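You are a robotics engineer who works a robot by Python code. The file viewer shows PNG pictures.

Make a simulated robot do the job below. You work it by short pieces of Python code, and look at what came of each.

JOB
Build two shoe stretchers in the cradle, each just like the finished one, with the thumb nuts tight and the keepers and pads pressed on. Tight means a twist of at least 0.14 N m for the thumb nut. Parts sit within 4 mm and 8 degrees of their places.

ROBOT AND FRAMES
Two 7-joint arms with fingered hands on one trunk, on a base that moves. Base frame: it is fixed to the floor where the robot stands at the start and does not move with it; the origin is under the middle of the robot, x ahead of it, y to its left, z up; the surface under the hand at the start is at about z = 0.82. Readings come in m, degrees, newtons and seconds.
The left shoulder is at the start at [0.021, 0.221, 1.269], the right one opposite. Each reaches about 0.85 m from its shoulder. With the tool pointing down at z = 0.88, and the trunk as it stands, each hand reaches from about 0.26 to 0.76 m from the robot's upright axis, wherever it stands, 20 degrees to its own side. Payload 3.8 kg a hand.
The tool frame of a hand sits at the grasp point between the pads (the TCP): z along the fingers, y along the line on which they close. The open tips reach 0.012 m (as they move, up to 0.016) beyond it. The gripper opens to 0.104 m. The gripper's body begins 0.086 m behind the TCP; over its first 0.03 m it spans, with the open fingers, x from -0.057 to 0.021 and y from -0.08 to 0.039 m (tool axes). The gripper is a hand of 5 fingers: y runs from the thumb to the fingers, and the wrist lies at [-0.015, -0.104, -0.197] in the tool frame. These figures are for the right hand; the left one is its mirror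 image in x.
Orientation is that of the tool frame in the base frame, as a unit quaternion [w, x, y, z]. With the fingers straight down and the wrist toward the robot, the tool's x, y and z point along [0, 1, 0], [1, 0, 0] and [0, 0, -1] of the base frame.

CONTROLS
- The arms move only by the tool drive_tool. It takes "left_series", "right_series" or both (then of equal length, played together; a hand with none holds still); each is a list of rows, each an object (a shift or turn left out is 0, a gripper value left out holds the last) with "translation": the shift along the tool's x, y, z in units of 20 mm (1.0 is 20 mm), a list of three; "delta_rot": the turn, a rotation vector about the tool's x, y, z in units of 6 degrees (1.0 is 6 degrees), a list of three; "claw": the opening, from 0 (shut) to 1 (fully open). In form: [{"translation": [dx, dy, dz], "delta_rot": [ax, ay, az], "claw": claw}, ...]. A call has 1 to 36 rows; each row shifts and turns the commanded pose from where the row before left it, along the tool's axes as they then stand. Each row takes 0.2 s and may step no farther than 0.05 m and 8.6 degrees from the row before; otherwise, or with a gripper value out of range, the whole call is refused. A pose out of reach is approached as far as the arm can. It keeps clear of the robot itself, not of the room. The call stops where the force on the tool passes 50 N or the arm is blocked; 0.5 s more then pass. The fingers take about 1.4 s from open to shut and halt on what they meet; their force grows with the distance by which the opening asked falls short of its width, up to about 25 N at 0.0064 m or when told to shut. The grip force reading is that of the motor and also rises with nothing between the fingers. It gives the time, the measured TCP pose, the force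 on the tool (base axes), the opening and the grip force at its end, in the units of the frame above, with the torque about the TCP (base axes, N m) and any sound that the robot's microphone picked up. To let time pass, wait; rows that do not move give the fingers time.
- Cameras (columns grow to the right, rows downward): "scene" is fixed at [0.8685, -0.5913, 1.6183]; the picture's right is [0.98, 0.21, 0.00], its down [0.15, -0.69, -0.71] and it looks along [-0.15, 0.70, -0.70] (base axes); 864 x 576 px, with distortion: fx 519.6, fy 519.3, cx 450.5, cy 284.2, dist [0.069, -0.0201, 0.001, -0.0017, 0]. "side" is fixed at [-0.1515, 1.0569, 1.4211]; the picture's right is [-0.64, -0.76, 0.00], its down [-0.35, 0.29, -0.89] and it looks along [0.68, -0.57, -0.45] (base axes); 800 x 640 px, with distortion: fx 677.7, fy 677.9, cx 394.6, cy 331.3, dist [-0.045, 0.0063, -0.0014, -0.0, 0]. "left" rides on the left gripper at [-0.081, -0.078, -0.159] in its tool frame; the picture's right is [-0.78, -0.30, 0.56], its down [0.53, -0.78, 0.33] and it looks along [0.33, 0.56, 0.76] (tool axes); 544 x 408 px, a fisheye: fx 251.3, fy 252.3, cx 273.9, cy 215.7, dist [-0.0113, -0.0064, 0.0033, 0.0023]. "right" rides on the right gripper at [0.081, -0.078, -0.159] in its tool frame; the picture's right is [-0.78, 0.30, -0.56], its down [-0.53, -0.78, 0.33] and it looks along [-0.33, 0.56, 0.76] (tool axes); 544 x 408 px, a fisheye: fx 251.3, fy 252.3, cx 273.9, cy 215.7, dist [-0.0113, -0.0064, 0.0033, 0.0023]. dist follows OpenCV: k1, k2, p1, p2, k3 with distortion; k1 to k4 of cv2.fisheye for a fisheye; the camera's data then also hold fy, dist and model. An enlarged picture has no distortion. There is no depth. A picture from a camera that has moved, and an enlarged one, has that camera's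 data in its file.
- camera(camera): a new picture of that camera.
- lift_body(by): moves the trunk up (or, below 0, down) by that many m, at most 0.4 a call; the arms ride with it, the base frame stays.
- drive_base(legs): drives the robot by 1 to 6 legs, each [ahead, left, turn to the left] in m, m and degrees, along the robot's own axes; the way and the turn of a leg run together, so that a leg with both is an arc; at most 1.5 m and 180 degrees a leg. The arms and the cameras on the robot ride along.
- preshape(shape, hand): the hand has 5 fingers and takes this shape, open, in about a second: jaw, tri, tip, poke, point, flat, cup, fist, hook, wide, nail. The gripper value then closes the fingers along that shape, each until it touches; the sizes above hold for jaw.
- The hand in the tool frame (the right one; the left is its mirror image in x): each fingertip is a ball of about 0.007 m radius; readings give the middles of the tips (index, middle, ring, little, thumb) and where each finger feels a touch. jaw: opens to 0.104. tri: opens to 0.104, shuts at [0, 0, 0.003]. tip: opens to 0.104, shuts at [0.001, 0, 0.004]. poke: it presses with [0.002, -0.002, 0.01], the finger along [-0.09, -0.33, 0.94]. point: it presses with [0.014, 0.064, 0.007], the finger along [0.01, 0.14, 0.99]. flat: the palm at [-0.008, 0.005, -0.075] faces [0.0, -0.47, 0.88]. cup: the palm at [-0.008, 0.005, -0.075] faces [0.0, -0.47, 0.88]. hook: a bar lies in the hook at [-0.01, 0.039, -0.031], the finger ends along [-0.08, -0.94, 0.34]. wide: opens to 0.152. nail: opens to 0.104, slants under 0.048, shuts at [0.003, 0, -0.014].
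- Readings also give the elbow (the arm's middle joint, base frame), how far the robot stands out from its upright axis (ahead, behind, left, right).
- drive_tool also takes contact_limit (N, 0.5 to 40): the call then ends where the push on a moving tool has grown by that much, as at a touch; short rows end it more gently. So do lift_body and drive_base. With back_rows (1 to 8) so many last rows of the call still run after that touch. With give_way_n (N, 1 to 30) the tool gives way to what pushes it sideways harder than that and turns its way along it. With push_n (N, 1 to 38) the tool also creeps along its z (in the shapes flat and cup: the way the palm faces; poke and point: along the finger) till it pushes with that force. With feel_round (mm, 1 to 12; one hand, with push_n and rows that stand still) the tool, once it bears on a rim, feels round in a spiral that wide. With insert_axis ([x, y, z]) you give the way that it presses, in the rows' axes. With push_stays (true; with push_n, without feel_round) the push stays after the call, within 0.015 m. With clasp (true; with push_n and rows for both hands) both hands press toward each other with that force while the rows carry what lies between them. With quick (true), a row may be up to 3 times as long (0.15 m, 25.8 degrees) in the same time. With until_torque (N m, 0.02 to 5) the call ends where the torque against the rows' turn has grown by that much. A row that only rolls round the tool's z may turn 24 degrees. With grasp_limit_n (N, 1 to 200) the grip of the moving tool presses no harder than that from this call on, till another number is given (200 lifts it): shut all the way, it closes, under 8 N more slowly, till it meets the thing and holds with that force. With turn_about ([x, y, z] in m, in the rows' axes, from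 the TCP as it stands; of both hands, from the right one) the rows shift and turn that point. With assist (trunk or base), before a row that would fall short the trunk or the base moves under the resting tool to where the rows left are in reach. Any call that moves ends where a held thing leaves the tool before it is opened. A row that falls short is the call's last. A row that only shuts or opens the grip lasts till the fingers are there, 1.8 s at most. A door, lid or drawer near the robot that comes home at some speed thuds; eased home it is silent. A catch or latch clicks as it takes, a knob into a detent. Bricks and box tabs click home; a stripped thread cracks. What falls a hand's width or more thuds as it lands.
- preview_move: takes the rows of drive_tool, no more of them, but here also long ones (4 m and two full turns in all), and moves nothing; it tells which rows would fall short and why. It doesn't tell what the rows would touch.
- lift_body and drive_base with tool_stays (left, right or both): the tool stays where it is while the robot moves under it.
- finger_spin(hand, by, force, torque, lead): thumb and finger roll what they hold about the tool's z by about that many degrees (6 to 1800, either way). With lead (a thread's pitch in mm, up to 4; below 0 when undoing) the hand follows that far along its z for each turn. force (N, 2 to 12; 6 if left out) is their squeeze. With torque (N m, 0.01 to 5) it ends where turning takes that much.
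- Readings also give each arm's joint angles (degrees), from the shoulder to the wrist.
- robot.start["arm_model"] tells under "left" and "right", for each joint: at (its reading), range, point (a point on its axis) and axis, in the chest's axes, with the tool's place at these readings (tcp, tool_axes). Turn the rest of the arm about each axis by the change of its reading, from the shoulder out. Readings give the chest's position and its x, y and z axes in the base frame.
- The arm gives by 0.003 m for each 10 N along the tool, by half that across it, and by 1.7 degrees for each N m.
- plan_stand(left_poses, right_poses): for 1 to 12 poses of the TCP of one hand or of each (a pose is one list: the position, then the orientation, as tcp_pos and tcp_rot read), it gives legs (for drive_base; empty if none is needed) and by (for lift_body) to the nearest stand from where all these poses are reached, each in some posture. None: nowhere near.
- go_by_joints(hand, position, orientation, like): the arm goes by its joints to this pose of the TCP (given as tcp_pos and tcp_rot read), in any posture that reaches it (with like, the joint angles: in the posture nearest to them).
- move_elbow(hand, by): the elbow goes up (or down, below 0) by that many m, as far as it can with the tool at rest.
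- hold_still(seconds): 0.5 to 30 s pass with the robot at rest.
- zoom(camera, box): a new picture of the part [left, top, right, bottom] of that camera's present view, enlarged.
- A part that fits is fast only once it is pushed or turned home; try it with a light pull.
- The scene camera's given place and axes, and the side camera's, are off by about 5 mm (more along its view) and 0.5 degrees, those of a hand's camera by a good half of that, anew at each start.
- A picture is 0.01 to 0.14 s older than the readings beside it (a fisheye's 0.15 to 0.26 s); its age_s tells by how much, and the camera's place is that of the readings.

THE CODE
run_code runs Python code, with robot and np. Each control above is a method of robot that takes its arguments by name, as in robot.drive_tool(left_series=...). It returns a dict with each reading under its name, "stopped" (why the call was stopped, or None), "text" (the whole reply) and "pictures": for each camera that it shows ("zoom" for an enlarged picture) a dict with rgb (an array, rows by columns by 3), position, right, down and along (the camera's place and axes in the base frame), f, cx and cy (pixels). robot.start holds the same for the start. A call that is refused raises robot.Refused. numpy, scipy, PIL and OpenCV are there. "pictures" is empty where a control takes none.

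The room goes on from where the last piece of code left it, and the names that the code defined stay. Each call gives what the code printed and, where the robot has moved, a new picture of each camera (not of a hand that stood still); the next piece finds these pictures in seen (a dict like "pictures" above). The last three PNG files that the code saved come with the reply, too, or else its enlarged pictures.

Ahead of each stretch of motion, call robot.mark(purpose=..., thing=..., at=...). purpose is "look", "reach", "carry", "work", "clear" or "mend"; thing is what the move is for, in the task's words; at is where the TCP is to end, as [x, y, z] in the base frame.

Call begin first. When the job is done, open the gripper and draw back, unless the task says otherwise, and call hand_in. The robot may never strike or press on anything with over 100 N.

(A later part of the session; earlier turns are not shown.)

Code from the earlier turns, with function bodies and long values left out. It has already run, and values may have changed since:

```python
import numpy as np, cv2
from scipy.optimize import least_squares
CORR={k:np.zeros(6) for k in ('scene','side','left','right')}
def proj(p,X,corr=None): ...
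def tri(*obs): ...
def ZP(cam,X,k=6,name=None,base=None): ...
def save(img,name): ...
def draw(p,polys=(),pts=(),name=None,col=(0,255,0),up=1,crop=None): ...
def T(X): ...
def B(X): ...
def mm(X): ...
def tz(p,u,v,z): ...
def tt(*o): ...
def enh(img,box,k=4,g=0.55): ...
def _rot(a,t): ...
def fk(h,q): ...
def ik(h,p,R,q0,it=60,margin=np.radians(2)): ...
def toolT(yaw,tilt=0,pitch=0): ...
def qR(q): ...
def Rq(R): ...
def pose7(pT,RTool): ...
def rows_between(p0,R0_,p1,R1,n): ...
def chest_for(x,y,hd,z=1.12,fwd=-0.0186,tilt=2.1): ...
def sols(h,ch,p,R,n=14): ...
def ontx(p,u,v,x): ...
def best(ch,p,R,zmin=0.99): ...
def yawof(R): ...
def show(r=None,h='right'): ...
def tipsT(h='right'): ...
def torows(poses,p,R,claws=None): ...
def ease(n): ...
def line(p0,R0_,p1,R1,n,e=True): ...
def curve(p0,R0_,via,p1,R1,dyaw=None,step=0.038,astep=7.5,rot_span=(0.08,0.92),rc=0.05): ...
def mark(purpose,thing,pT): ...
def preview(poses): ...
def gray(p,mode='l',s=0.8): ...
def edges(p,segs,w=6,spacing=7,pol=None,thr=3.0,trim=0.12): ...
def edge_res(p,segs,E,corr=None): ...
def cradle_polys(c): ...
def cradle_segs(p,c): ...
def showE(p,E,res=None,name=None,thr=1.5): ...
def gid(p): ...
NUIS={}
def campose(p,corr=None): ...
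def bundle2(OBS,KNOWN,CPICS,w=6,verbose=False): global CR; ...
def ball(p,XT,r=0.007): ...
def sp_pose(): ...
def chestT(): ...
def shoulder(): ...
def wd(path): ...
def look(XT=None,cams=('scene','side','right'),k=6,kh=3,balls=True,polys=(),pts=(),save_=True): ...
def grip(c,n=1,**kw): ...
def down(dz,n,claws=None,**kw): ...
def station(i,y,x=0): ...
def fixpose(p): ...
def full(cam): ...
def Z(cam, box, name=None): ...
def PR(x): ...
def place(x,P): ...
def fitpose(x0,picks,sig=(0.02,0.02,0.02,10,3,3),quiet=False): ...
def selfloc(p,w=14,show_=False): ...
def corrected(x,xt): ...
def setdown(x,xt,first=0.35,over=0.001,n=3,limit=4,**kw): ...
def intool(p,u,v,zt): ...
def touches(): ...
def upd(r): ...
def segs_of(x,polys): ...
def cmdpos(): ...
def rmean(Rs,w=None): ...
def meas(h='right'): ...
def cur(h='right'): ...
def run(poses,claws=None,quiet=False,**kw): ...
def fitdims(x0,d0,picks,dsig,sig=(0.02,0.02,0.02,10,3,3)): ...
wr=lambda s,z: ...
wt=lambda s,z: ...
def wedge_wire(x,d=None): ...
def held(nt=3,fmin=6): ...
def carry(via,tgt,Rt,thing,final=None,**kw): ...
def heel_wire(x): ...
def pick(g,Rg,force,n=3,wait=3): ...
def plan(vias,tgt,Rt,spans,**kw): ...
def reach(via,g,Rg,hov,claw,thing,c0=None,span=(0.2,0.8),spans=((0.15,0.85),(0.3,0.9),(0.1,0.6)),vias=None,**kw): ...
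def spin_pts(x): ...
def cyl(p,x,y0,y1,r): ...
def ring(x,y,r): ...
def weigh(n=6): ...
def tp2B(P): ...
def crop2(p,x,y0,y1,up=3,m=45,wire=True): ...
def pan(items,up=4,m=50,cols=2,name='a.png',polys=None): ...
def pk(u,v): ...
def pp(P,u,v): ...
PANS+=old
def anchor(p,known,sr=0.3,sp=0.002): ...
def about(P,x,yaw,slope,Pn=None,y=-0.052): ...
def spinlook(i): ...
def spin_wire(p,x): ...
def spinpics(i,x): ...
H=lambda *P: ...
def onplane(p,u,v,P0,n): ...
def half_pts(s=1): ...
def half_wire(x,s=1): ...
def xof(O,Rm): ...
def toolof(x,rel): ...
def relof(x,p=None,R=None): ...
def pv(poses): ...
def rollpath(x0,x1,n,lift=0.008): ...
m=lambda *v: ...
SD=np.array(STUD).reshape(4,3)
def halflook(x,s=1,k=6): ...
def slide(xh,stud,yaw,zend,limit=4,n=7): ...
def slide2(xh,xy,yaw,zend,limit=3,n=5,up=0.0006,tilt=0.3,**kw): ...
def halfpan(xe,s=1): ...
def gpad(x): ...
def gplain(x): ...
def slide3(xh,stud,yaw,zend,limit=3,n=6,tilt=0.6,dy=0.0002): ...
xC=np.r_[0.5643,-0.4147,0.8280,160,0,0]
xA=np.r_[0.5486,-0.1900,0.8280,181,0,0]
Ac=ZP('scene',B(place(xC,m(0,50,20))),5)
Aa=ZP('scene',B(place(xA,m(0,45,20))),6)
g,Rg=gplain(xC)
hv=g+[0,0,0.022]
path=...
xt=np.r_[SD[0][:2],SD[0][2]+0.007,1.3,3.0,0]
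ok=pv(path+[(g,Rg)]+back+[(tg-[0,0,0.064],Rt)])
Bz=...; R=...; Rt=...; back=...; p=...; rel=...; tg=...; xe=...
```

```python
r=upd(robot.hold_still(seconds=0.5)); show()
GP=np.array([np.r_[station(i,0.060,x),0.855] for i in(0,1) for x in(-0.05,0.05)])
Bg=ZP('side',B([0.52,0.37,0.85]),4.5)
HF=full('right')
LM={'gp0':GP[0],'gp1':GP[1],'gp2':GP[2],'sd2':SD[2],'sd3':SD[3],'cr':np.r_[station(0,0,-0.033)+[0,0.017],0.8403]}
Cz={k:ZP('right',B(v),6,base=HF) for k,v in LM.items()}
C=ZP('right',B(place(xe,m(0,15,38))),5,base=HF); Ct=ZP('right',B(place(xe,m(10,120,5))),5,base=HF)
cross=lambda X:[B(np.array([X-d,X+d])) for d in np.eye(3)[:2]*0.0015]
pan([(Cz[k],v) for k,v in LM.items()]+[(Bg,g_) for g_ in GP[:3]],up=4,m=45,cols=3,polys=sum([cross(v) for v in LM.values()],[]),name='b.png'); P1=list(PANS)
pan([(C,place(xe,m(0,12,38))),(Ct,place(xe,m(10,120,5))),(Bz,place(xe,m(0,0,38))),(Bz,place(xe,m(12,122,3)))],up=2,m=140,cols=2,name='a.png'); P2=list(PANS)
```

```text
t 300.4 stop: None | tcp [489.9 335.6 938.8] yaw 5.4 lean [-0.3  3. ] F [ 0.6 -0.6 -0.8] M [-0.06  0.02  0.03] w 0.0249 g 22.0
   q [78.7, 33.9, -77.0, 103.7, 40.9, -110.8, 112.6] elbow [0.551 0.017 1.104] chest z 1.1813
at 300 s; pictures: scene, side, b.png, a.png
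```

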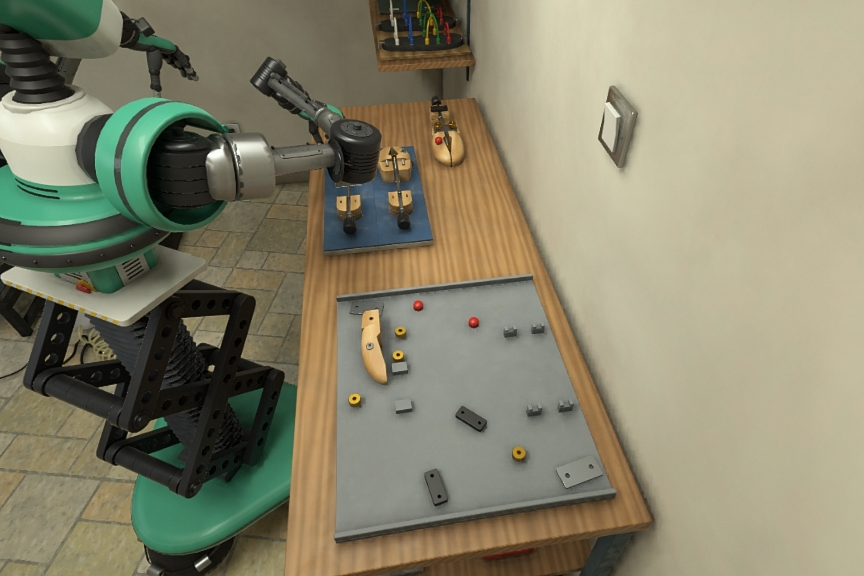

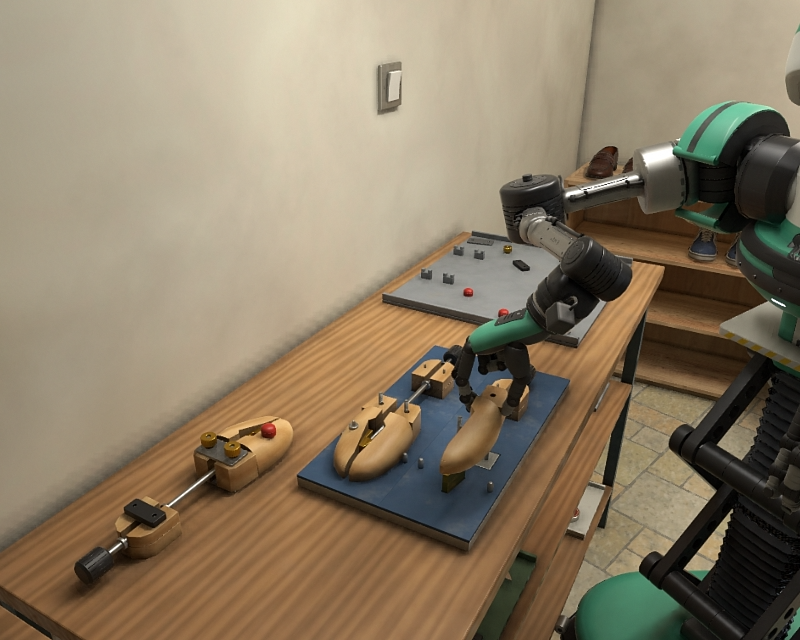

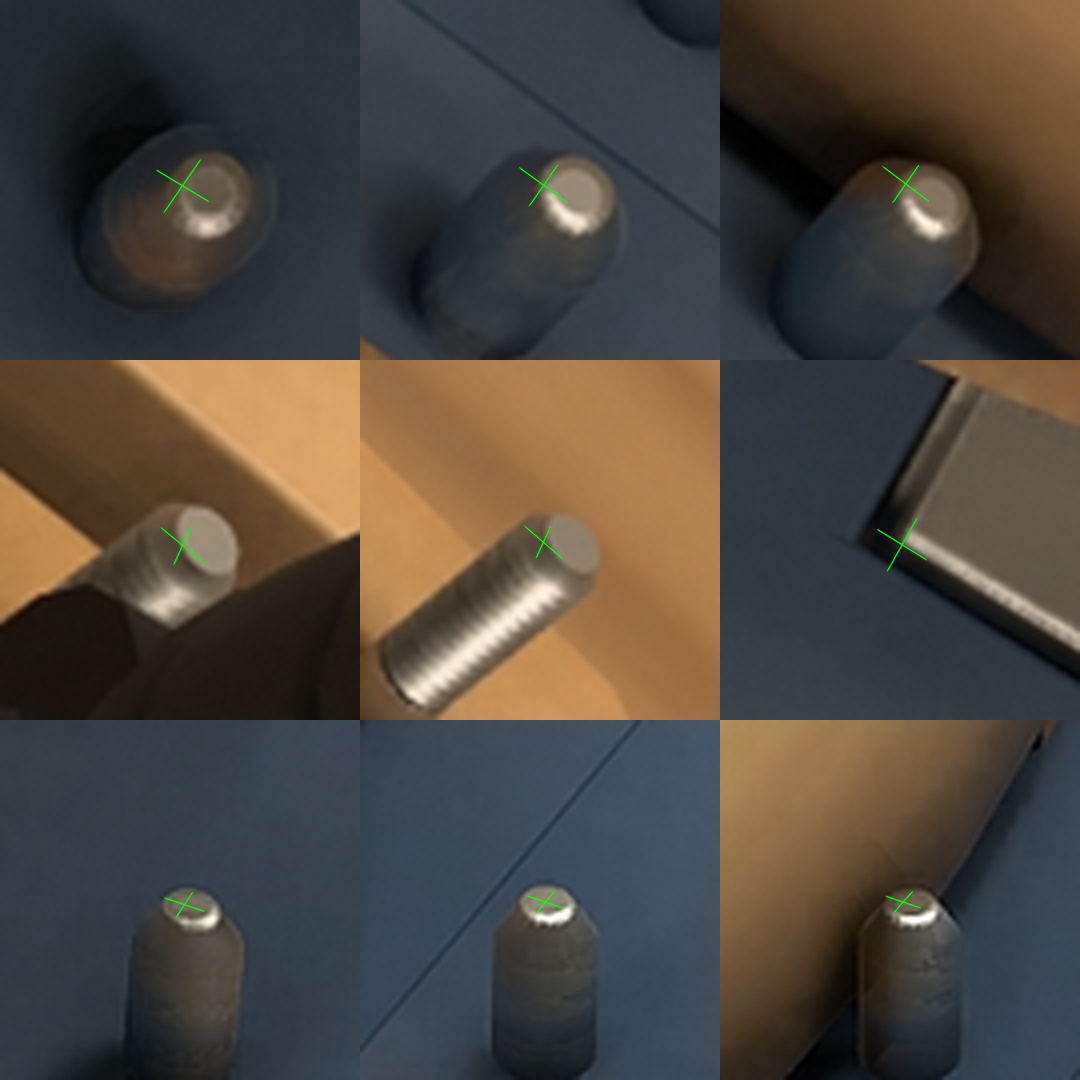

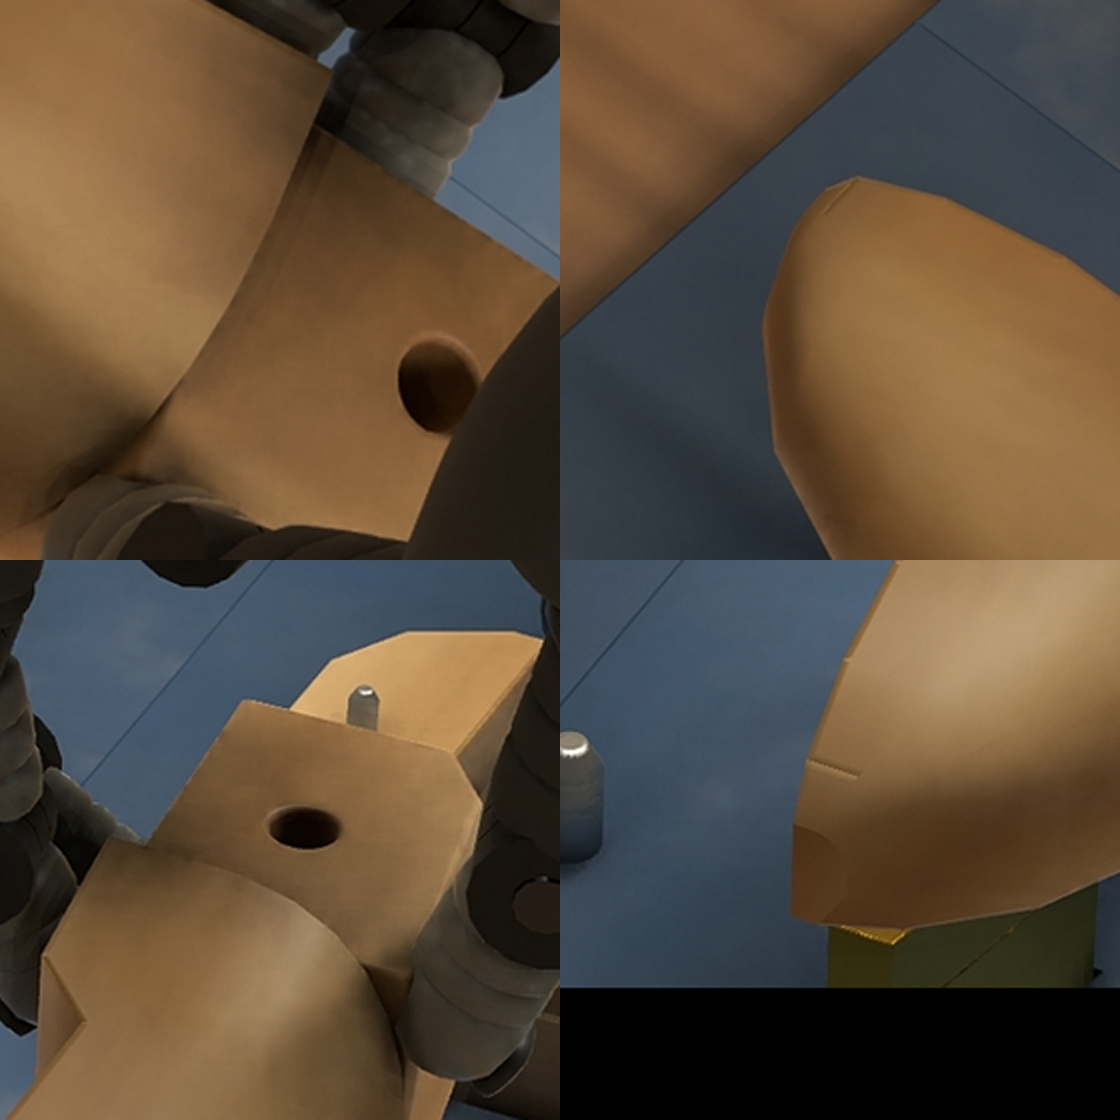

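```python
def anchor2(known,sr=0.25,sp=0.0015):
    """known: (bench point, picture, u, v), all from one hand pose"""
    g=gid(known[0][1]); assert all(gid(k[1])==g for k in known)
    def res(n):
        Cc=dict(CORR); Cc[g]=n; return np.concatenate([(proj(p,B(P),Cc)-[u,v])/1.0 for P,p,u,v in known]+[n[:3]/np.radians(sr),n[3:]/sp])
    s=least_squares(res,np.zeros(6),x_scale=0.001); NUIS[g]=s.x; print('anchor',np.round(np.degrees(s.x[:3]),2),mm(s.x[3:]),'res',np.round(s.fun[:-6],1))
PANS[:]=P1
for i,uv in enumerate([(192,904),(547,900),(912,903)]): GP[i]=tz(*pk(*uv),0.855)
print(mm(GP))
anchor2([(GP[0],*pk(212,189)),(GP[1],*pk(579,190)),(GP[2],*pk(937,198)),(SD[2],*pk(207,541)),(SD[3],*pk(572,544))])
print('plate corner',mm(tz(*pk(903,535),0.8403)))
PANS[:]=P2
pk_=[pp(m(0,0,38),439,383),pp(m(14.4,21.9,45.7),333,70),pp(m(14.2,21.5,38),318,127),pp(m(0,0,38),305,827),pp(m(14.2,-22,38),243,699),pp(m(-10.3,-22,38),454,750),pp(m(-15.8,-14.8,38),481,801),pp(m(-19.3,21.5,38),413,973),pp(m(14.4,21.9,45.7),106,839),pp(m(17.7,131,0),791,917)]
xh=fitpose(np.r_[xe[:2],0.9043,xe[3],0,-0.4],pk_,sig=(0.02,0.02,0.001,10,10,0.6))
print('mouth - stud',mm(xh[:3]-SD[0]),'toe',mm(place(xh,m(17.7,131,0))),np.round(relof(xh)[0]*1000,1))
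```

```text
[[462.5 382.3 855. ]
 [563.  382.3 855. ]
 [587.5 382.4 855. ]
 [688.2 382.6 855. ]]
anchor [ 0.07 -0.26  0.01] [-0.2  0.4 -0.6] res [ 0.4  0.2  0.  -0.4 -0.8 -0.6  0.9  1.  -0.6 -0.2]
plate corner [479.4 341.  840.3]
pose [492.5 315.6 903.3] [ 1.97 -2.22 -0.2 ] res [  3.3   2.4   3.1   7.4 -10.7  -5.1  -2.8   0.    2.   -1.1  -0.3  -0.1  -0.7  -3.3  -5.9   0.4   1.5  -0.3   0.1  -1.5]
mouth - stud [-0.1 -6.2  6.4] toe [505.7 447.1 898.3] [-1.8 18.6 36.3]
at 300 s; pictures: none, as the robot has not moved
```

```python
print('hole',tt(pk(439,383),pk(305,827)),'step',tt(pk(333,70),pk(106,839)),'crease',tt(pk(858,178),pk(808,762)))
pk2=[q for i,q in enumerate(pk_) if i not in(2,7)]
xh=fitpose(np.r_[xe[:2],0.9043,xe[3],0,-0.4],pk2,sig=(0.02,0.02,0.001,10,10,0.6))
print('mouth - stud',mm(xh[:3]-SD[0]),'toe',mm(place(xh,m(17.7,131,0))),np.round(relof(xh)[0]*1000,1))
Bz=ZP('side',B(place(xe,m(0,45,20))),6); draw(Bz,half_wire(xh),name='a.png',up=1.4); Cw=ZP('right',B(place(xe,m(0,45,30))),2.4,base=HF); draw(Cw,half_wire(xh),name='b.png',up=2);
```

```text
hole (array([491.4, 318.6, 942.6]), [0.23, 0.23]) step (array([505.9, 341.2, 949.1]), [0.21, 0.21]) crease (array([504.9, 447.1, 918. ]), [0.34, 0.34])
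pose [492.  317.1 904.1] [ 1.97 -2.05  0.03] res [-1.1 -0.9 -1.5  3.1 -3.2  0.4  1.6 -0.4 -0.5  0.3 -0.9 -3.   0.9 -0.  -0.4 -0.9]
mouth - stud [-0.6 -4.7  7.2] toe [505.2 448.6 899.4] [-1.4 17.3 35.3]
at 300 s; pictures: a.png, b.png
```

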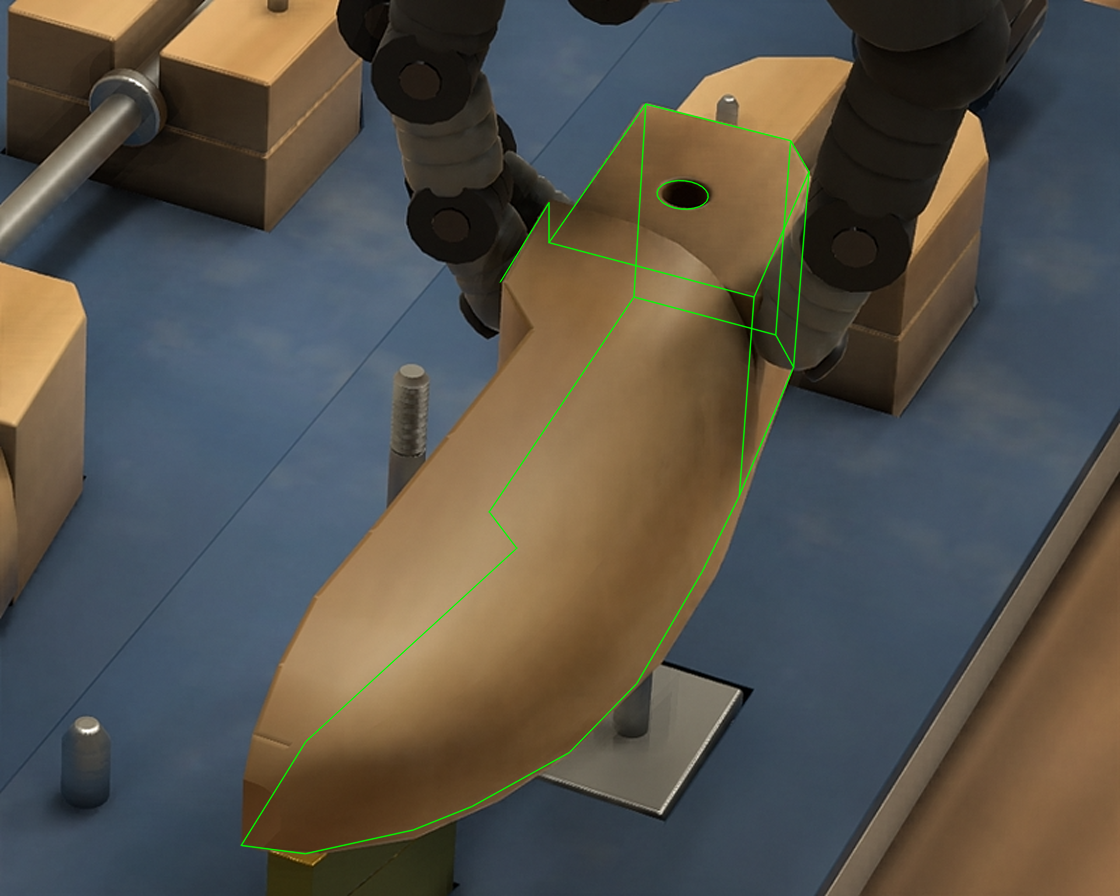

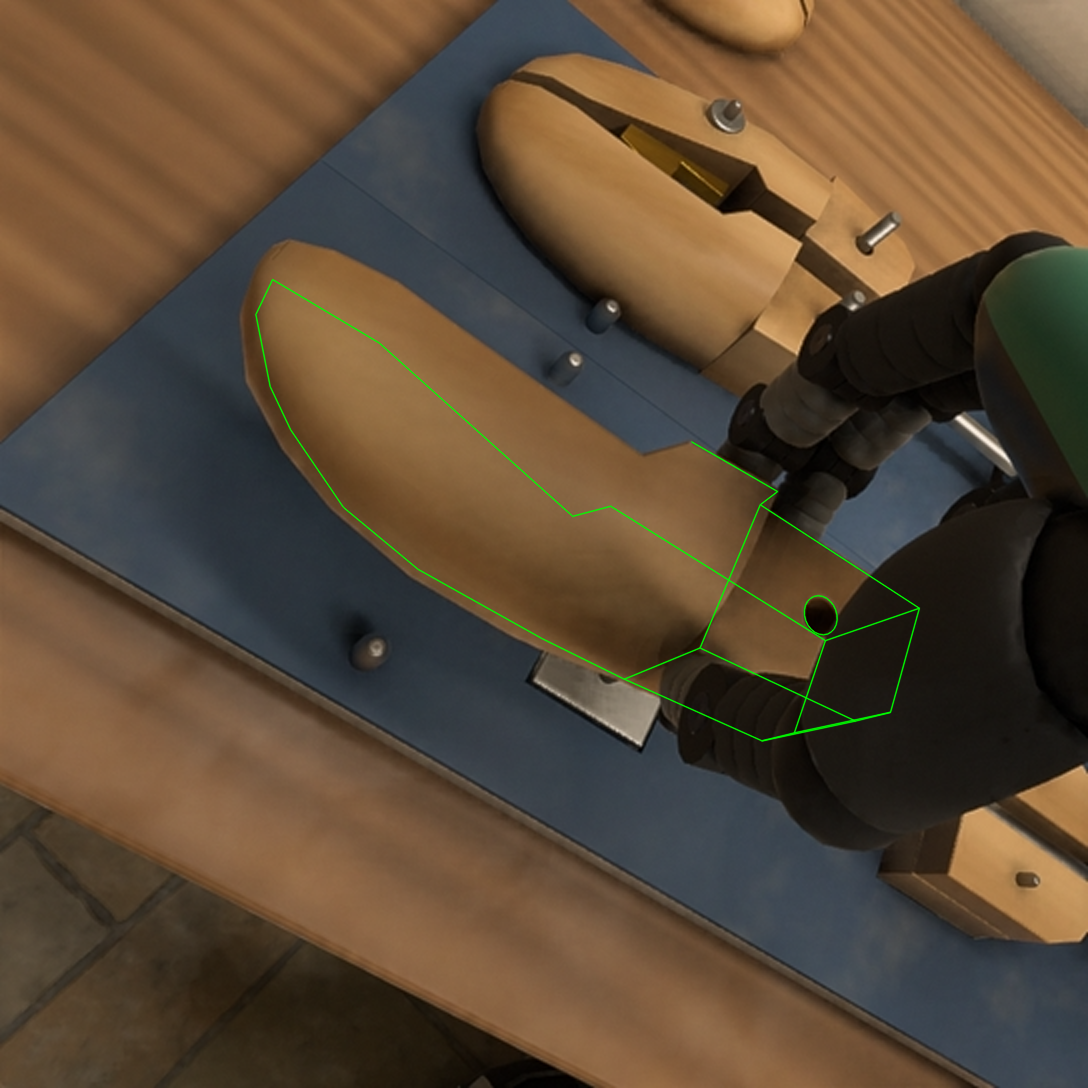

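```python
xF=np.r_[0.6173,0.3226,0.8403,1.5,0,0]
Bf=ZP('side',B(place(xF,m(0,65,20))),6); Cf=ZP('right',B(place(xF,m(15,120,15))),6,base=HF); Af=ZP('scene',B(place(xF,m(15,60,15))),6)
pan([(Bf,place(xF,m(0,-5,38))),(Bf,place(xF,m(12,125,8))),(Cf,place(xF,m(15,120,15))),(Af,place(xF,m(0,-10,25)))],up=4,m=62,cols=2,name='a.png')
```

```text
at 300 s; pictures: a.png
```

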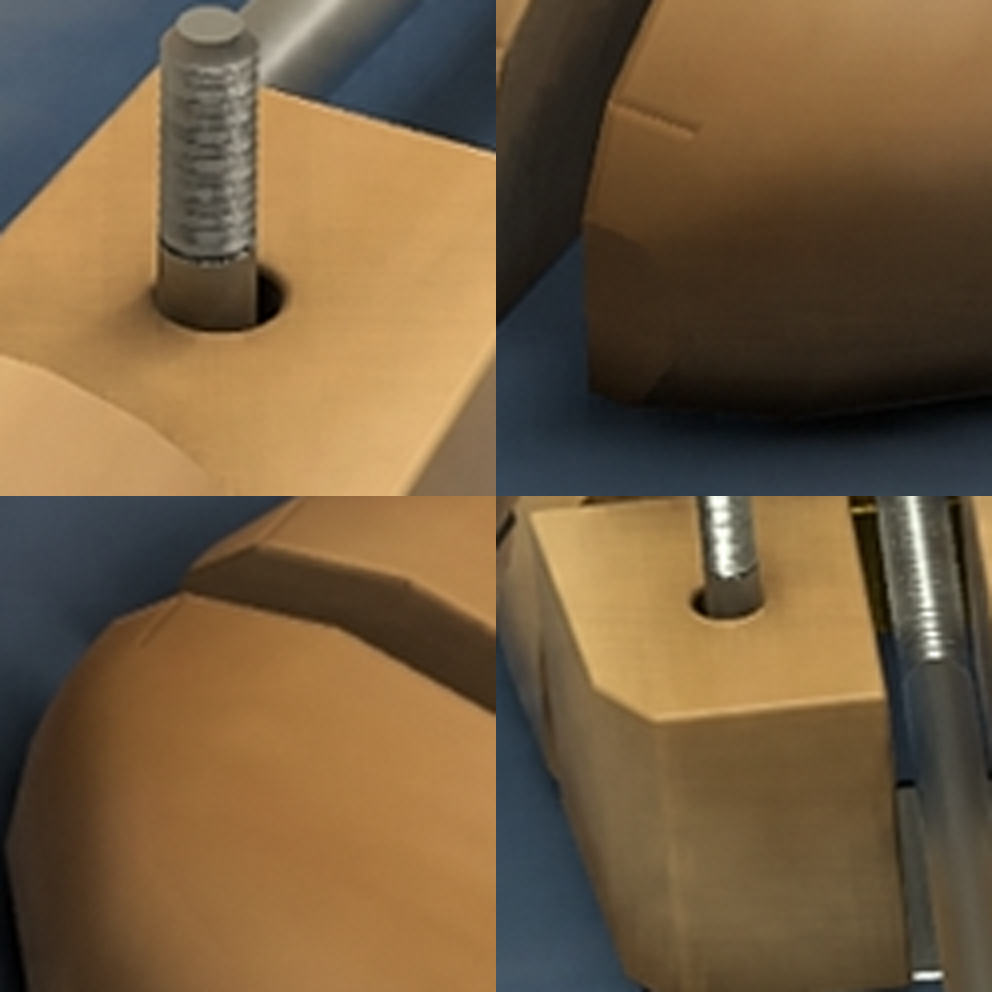

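```python
xF=fitpose(xF,[pp(m(0,0,38),221,296),pp(m(17.7,131,0),589,388),pp(m(0,0,38),727,604),pp(m(14.2,-22,38),885,699),pp(m(-10.3,-22,38),657,720),pp(m(14.2,-22,0),909,984),pp(m(-19.3,21.5,38),527,513)],sig=(0.02,0.02,0.0005,10,0.2,0.2))
X,e=tri(pk(609,101),pk(188,594)); CRS=PR(xF).T@(T(X)-xF[:3]); print('crease',mm(CRS),e)
PANS[:]=P2
pk3=pk2+[pp(CRS,858,178),pp(CRS,808,762)]
xh=fitpose(np.r_[xe[:2],0.9043,xe[3],0,-0.4],pk3,sig=(0.02,0.02,0.001,10,10,0.6))
print('mouth - stud',mm(xh[:3]-SD[0]),'toe',mm(place(xh,m(17.7,131,0))),np.round(relof(xh)[0]*1000,1))
```

```text
pose [617.3 322.4 840.1] [ 1.04  0.11 -0.14] res [-1.  -0.4  0.6  0.1  0.4 -1.3 -1.4 -0.7 -1.5 -0.1 -0.1  2.6  2.  -0.6]
crease [ 17.6 128.6  18.5] [0.23, 0.23]
pose [492.  317.2 904.2] [ 2.08 -2.07 -0.13] res [-1.3 -1.  -2.   3.  -3.1  0.4  1.4 -0.6 -0.6  0.2 -0.9 -3.   1.2 -0.   0.1 -0.6 -0.4  1.3 -1.4 -1.5]
mouth - stud [-0.6 -4.6  7.3] toe [505.  448.7 899.5] [-1.4 17.2 35.3]
at 300 s; pictures: none, as the robot has not moved
```

```python
x2=slide3(xh,SD[0],1.3,0.8405,n=7)
Bz=ZP('side',B(place(x2,m(0,45,20))),6); draw(Bz,half_wire(x2),name='a.png');
```

```text
preview(10): every row is in reach
t 303.6 stop: None | tcp [491.2 338.4 875.5] yaw 4.6 lean [-0.4  5.9] F [-0.3  1.  -0.9] M [-0.1  -0.01  0.02] w 0.0246 g 22.3
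   q [72.9, 34.4, -80.5, 101.9, 34.7, -103.2, 117.3] elbow [0.55  0.007 1.08 ] chest z 1.1811
   > right_touch: [[0.009, 0.0173, 0.0045], [-0.0092, 0.0171, 0.005], -, -, [0.0, -0.018, 0.0031]]
   > right joints allow a turn about the tool's z of: [70.0, -260.0]
  sole at 839.0 xy off [ 0.9 -0.4]
at 304 s; pictures: scene, right, side, a.png
```

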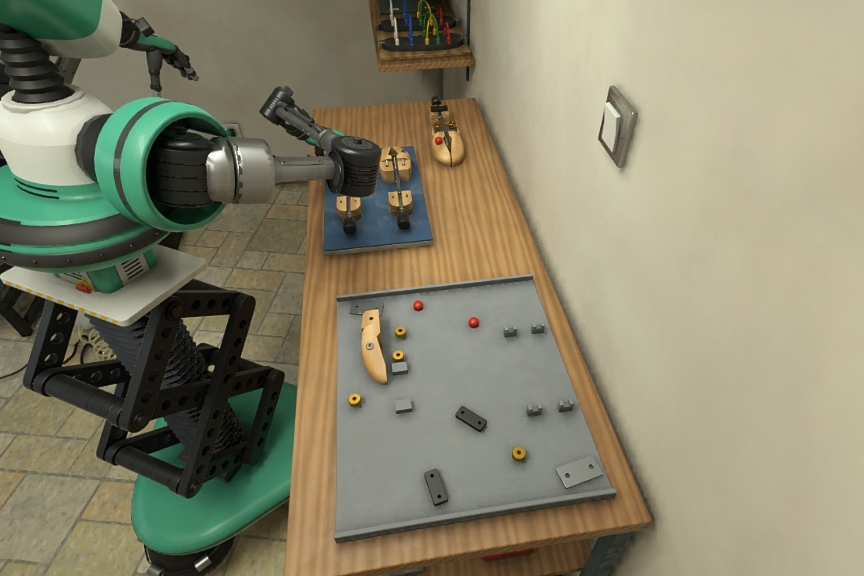

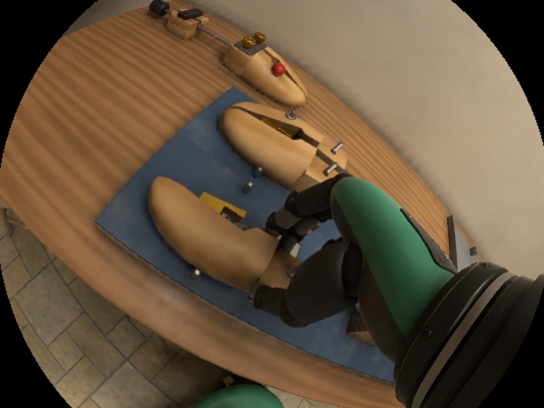

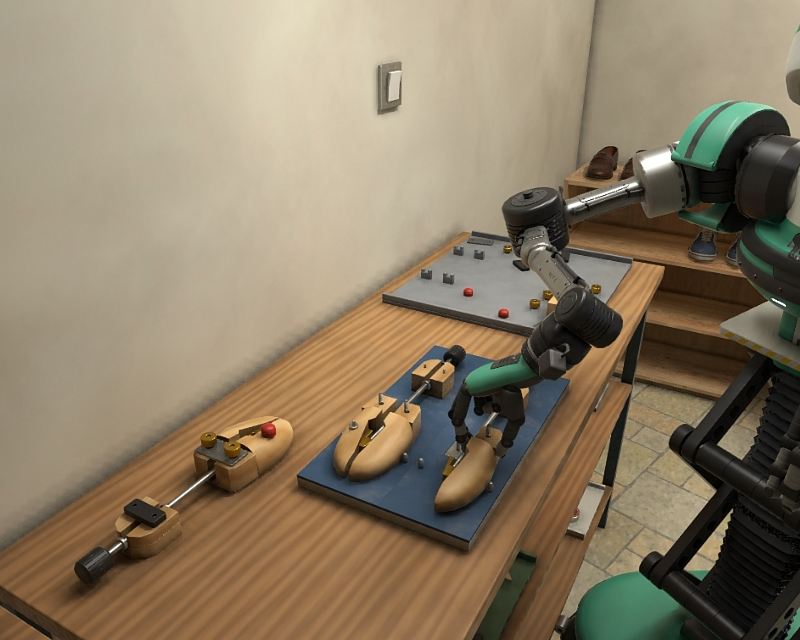

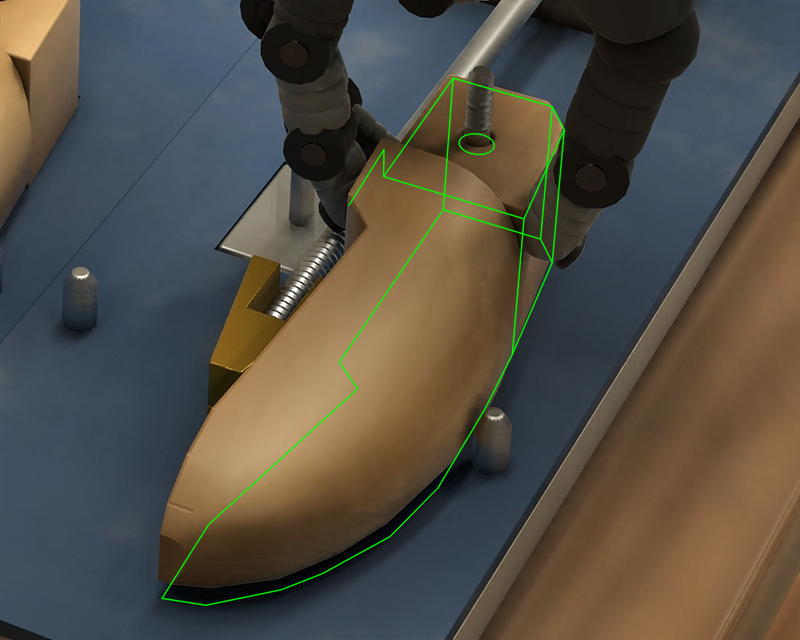

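```python
p,R=cur(); g,Rg=gpad(xA); hv=g+[0,0,0.022]
path=curve(p,R,[p+[0,-0.002,0.06],[0.57,0.17,0.94],[0.585,-0.05,0.935],hv+[0.003,0.012,0.035]],hv,Rg,dyaw=yawof(Rg)-yawof(R),rc=0.05,rot_span=(0.12,0.93),astep=8.3)
rel=relof(xA,g,Rg); xt=np.r_[SD[1][:2]+[0,0.0025],SD[1][2]+0.007,-0.6,4.0,0]; tg,Rt=toolof(xt,rel)
def backA(p,R): return curve(p,R,[p+[0.003,0,0.085],[0.60,0.05,0.957],[0.57,0.24,0.958],tg+[0.003,-0.012,0.014]],tg,Rt,dyaw=yawof(Rt)-yawof(R),rc=0.05,rot_span=(0.14,0.93),astep=8.3)
back=backA(g,Rg); print(len(path),len(back),wd(path).min(),wd(back).min(),yawof(Rg))
ok=pv(path+[(g,Rg)]+back+[(tg-[0,0,0.05],Rt)])
if ok:
    mark('clear','toe half',p+[0,0,0.05]); r=grip(0.38,n=1,quiet=True)
    n=len(path); mark('reach','toe half with the pad stud',g); r=run(path,claws=[0.38 if i<5 else 0.45 for i in range(n)]); print(mm(hv))
    L=look(g+[0,0,0.01],cams=('scene','side'),k=6,polys=[T(P) for P in half_wire(xA,-1)])
    xF0=np.r_[SD[0][:2],0.8403,1.3,0,0]; As=ZP('scene',B([0.513,0.35,0.87]),6); Bs=ZP('side',B([0.513,0.36,0.87]),5.5)
    pan([(As,SD[0]),(As,SD[1]),(Bs,SD[0]),(Bs,SD[1])],up=6,m=25,cols=4,name='c.png')
```

```text
33 36 0.3 0.29 176.0
preview(24): every row is in reach
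t 312.3 stop: None | tcp [ 544.6 -200.2  884.6] yaw 176.1 lean [ 0.  -0.1] F [ 0.7 -0.7  0.1] M [ 0.01 -0.   -0.02] w 0.0452 g 0.1
   q [80.6, 131.1, -100.7, 119.5, 115.6, -90.9, -135.9] elbow [ 0.422 -0.389  1.221] chest z 1.1829
   > right joints allow a turn about the tool's z of: [70.0, -60.0]
[ 545.2 -200.3  884.5]
at 312 s; pictures: scene, right, side, a.png, b.png, c.png
```

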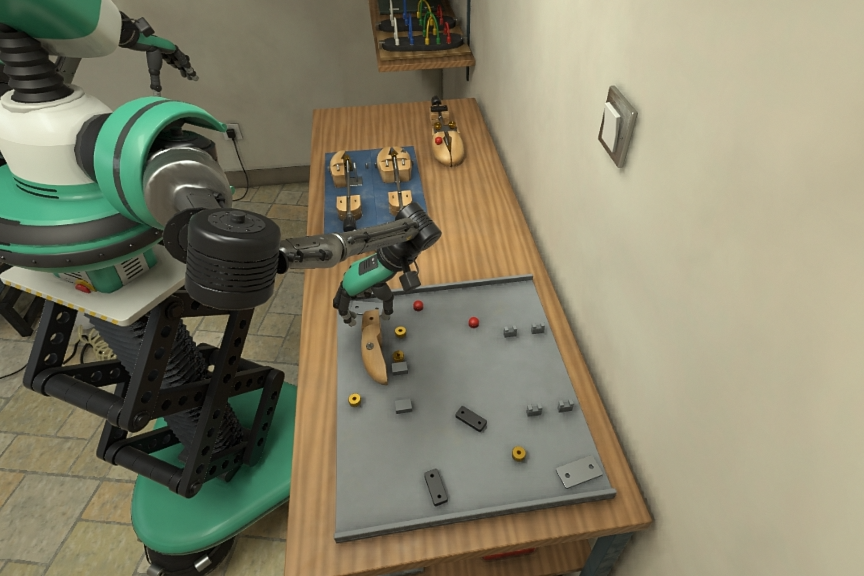

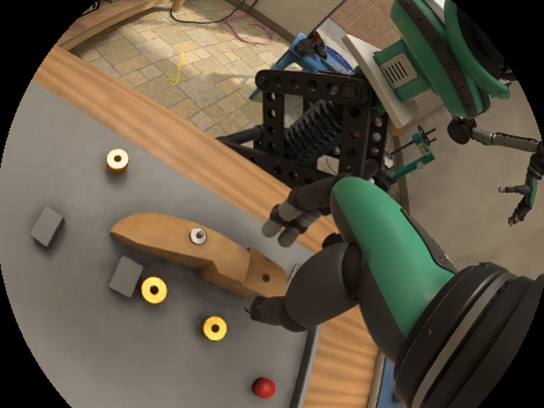

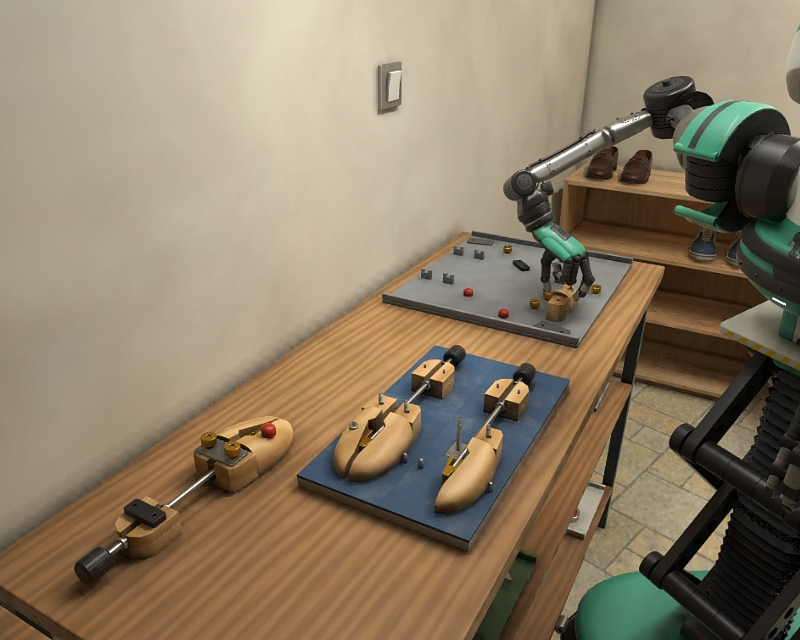

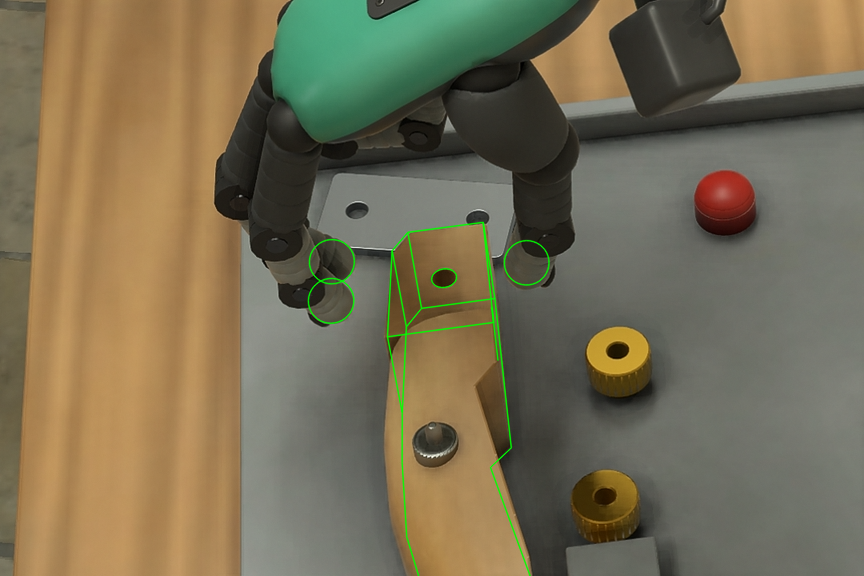

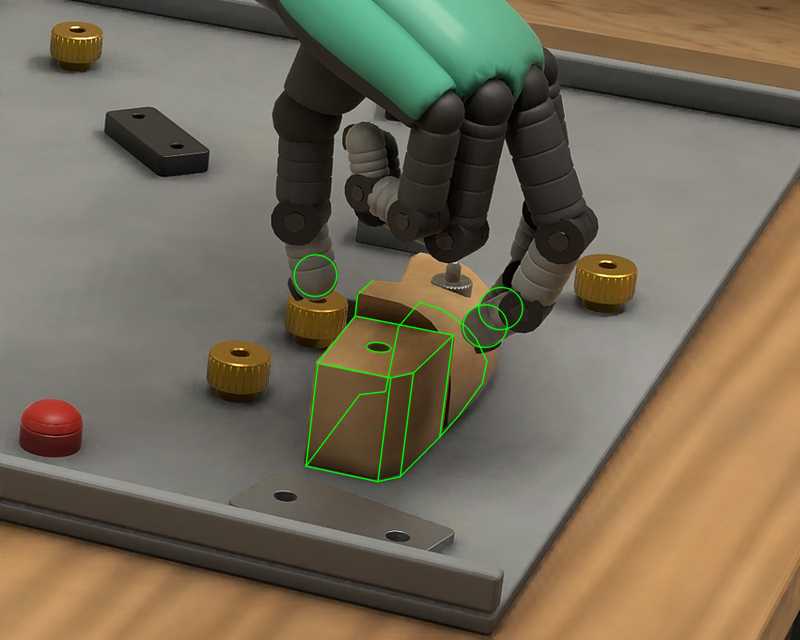

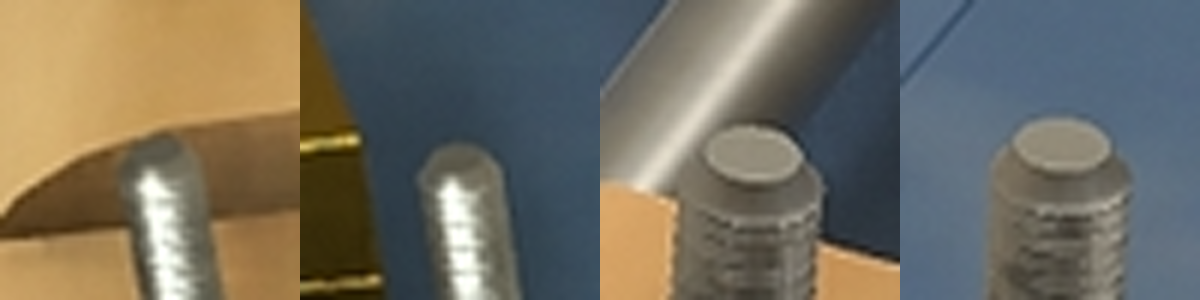

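```python
for i,(s,d) in enumerate([((160,151),(754,154)),((459,161),(1062,145))]):
    X,e=tri(pk(*s),pk(*d)); SD[i]=T(X); print(mm(SD[i]),e)
p,R=cur()
r=run(line(p,R,g+[0,0,0.012],Rg,2)+line(g+[0,0,0.012],Rg,g,Rg,2),quiet=True)
r=grip(0,n=4,grasp_limit_n=22); print(mm(g))
if held(3,15):
    xt=np.r_[SD[1][:2]+[0,0.0025],SD[1][2]+0.007,-0.6,4.0,0]
    rel=relof(xA); print(mm(rel[0])); tg,Rt=toolof(xt,rel); back=backA(*cur())
    if pv(back):
        mark('carry','toe half with the pad stud',tg-[0,0,0.05]); r=run(back); r=upd(robot.hold_still(seconds=0.5))
        xe=np.r_[SD[1][:2],SD[1][2]+0.007,-0.6,-1.5,0]
        HF=full('right'); LM=[GP[0],GP[1],GP[2],SD[0],SD[2],SD[3]]
        Cz=[ZP('right',B(v),6,base=HF) for v in LM]
        pan(list(zip(Cz,LM)),up=3,m=45,cols=6,polys=sum([cross(v) for v in LM],[]),name='b.png'); P1=list(PANS)
        A=ZP('scene',B(place(xe,m(0,45,20))),6); Bz=ZP('side',B(place(xe,m(0,55,20))),6)
        C=ZP('right',B(place(xe,m(0,15,38))),5,base=HF); Ct=ZP('right',B(place(xe,m(-10,110,10))),5,base=HF)
        pan([(C,place(xe,m(0,12,38))),(Ct,place(xe,m(-10,115,10))),(A,place(xe,m(0,-10,25))),(Bz,place(xe,m(0,0,38))),(Bz,place(xe,m(-12,122,10))),(Bz,place(xe,m(-10,45,10)))],up=2,m=120,cols=3,name='a.png'); P2=list(PANS)
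```

```text
[492.8 321.8 897.1] [0.12, 0.12]
[534.7 321.7 897. ] [0.02, 0.02]
t 315.2 stop: None | tcp [ 544.8 -199.7  862.2] yaw 176.0 lean [-0.   0.1] F [-0.3  0.6  0.6] M [-0.05  0.02  0.04] w 0.0236 g 22.3
   q [80.1, 128.6, -104.0, 117.9, 114.3, -87.7, -136.3] elbow [ 0.429 -0.385  1.218] chest z 1.1829
   > right_mean force: [0.16, 0.03, 0.15]
   > right_touch: [[0.008, 0.0164, 0.0039], [-0.0088, 0.0141, 0.0042], -, -, [-0.0004, -0.017, 0.0031]]
   > right joints allow a turn about the tool's z of: [80.0, -70.0]
[ 545.2 -200.3  862.5]
[ 4.   9.7 34.2]
preview(19): every row is in reach
t 323.0 stop: None | tcp [540.7 331.9 939.2] yaw -5.7 lean [0.3 4. ] F [-0.7 -0.1 -0.4] M [-0.04 -0.01  0.02] w 0.023 g 22.1
   q [80.7, 36.1, -77.6, 97.1, 43.5, -110.2, 116.9] elbow [0.561 0.009 1.115] chest z 1.1818
   > right_touch: [[0.008, 0.016, 0.0051], [-0.0088, 0.0147, 0.0028], -, -, [-0.002, -0.0185, 0.0025]]
   > right joints allow a turn about the tool's z of: [70.0, -260.0]
at 323 s; pictures: scene, right, side, b.png, a.png
```

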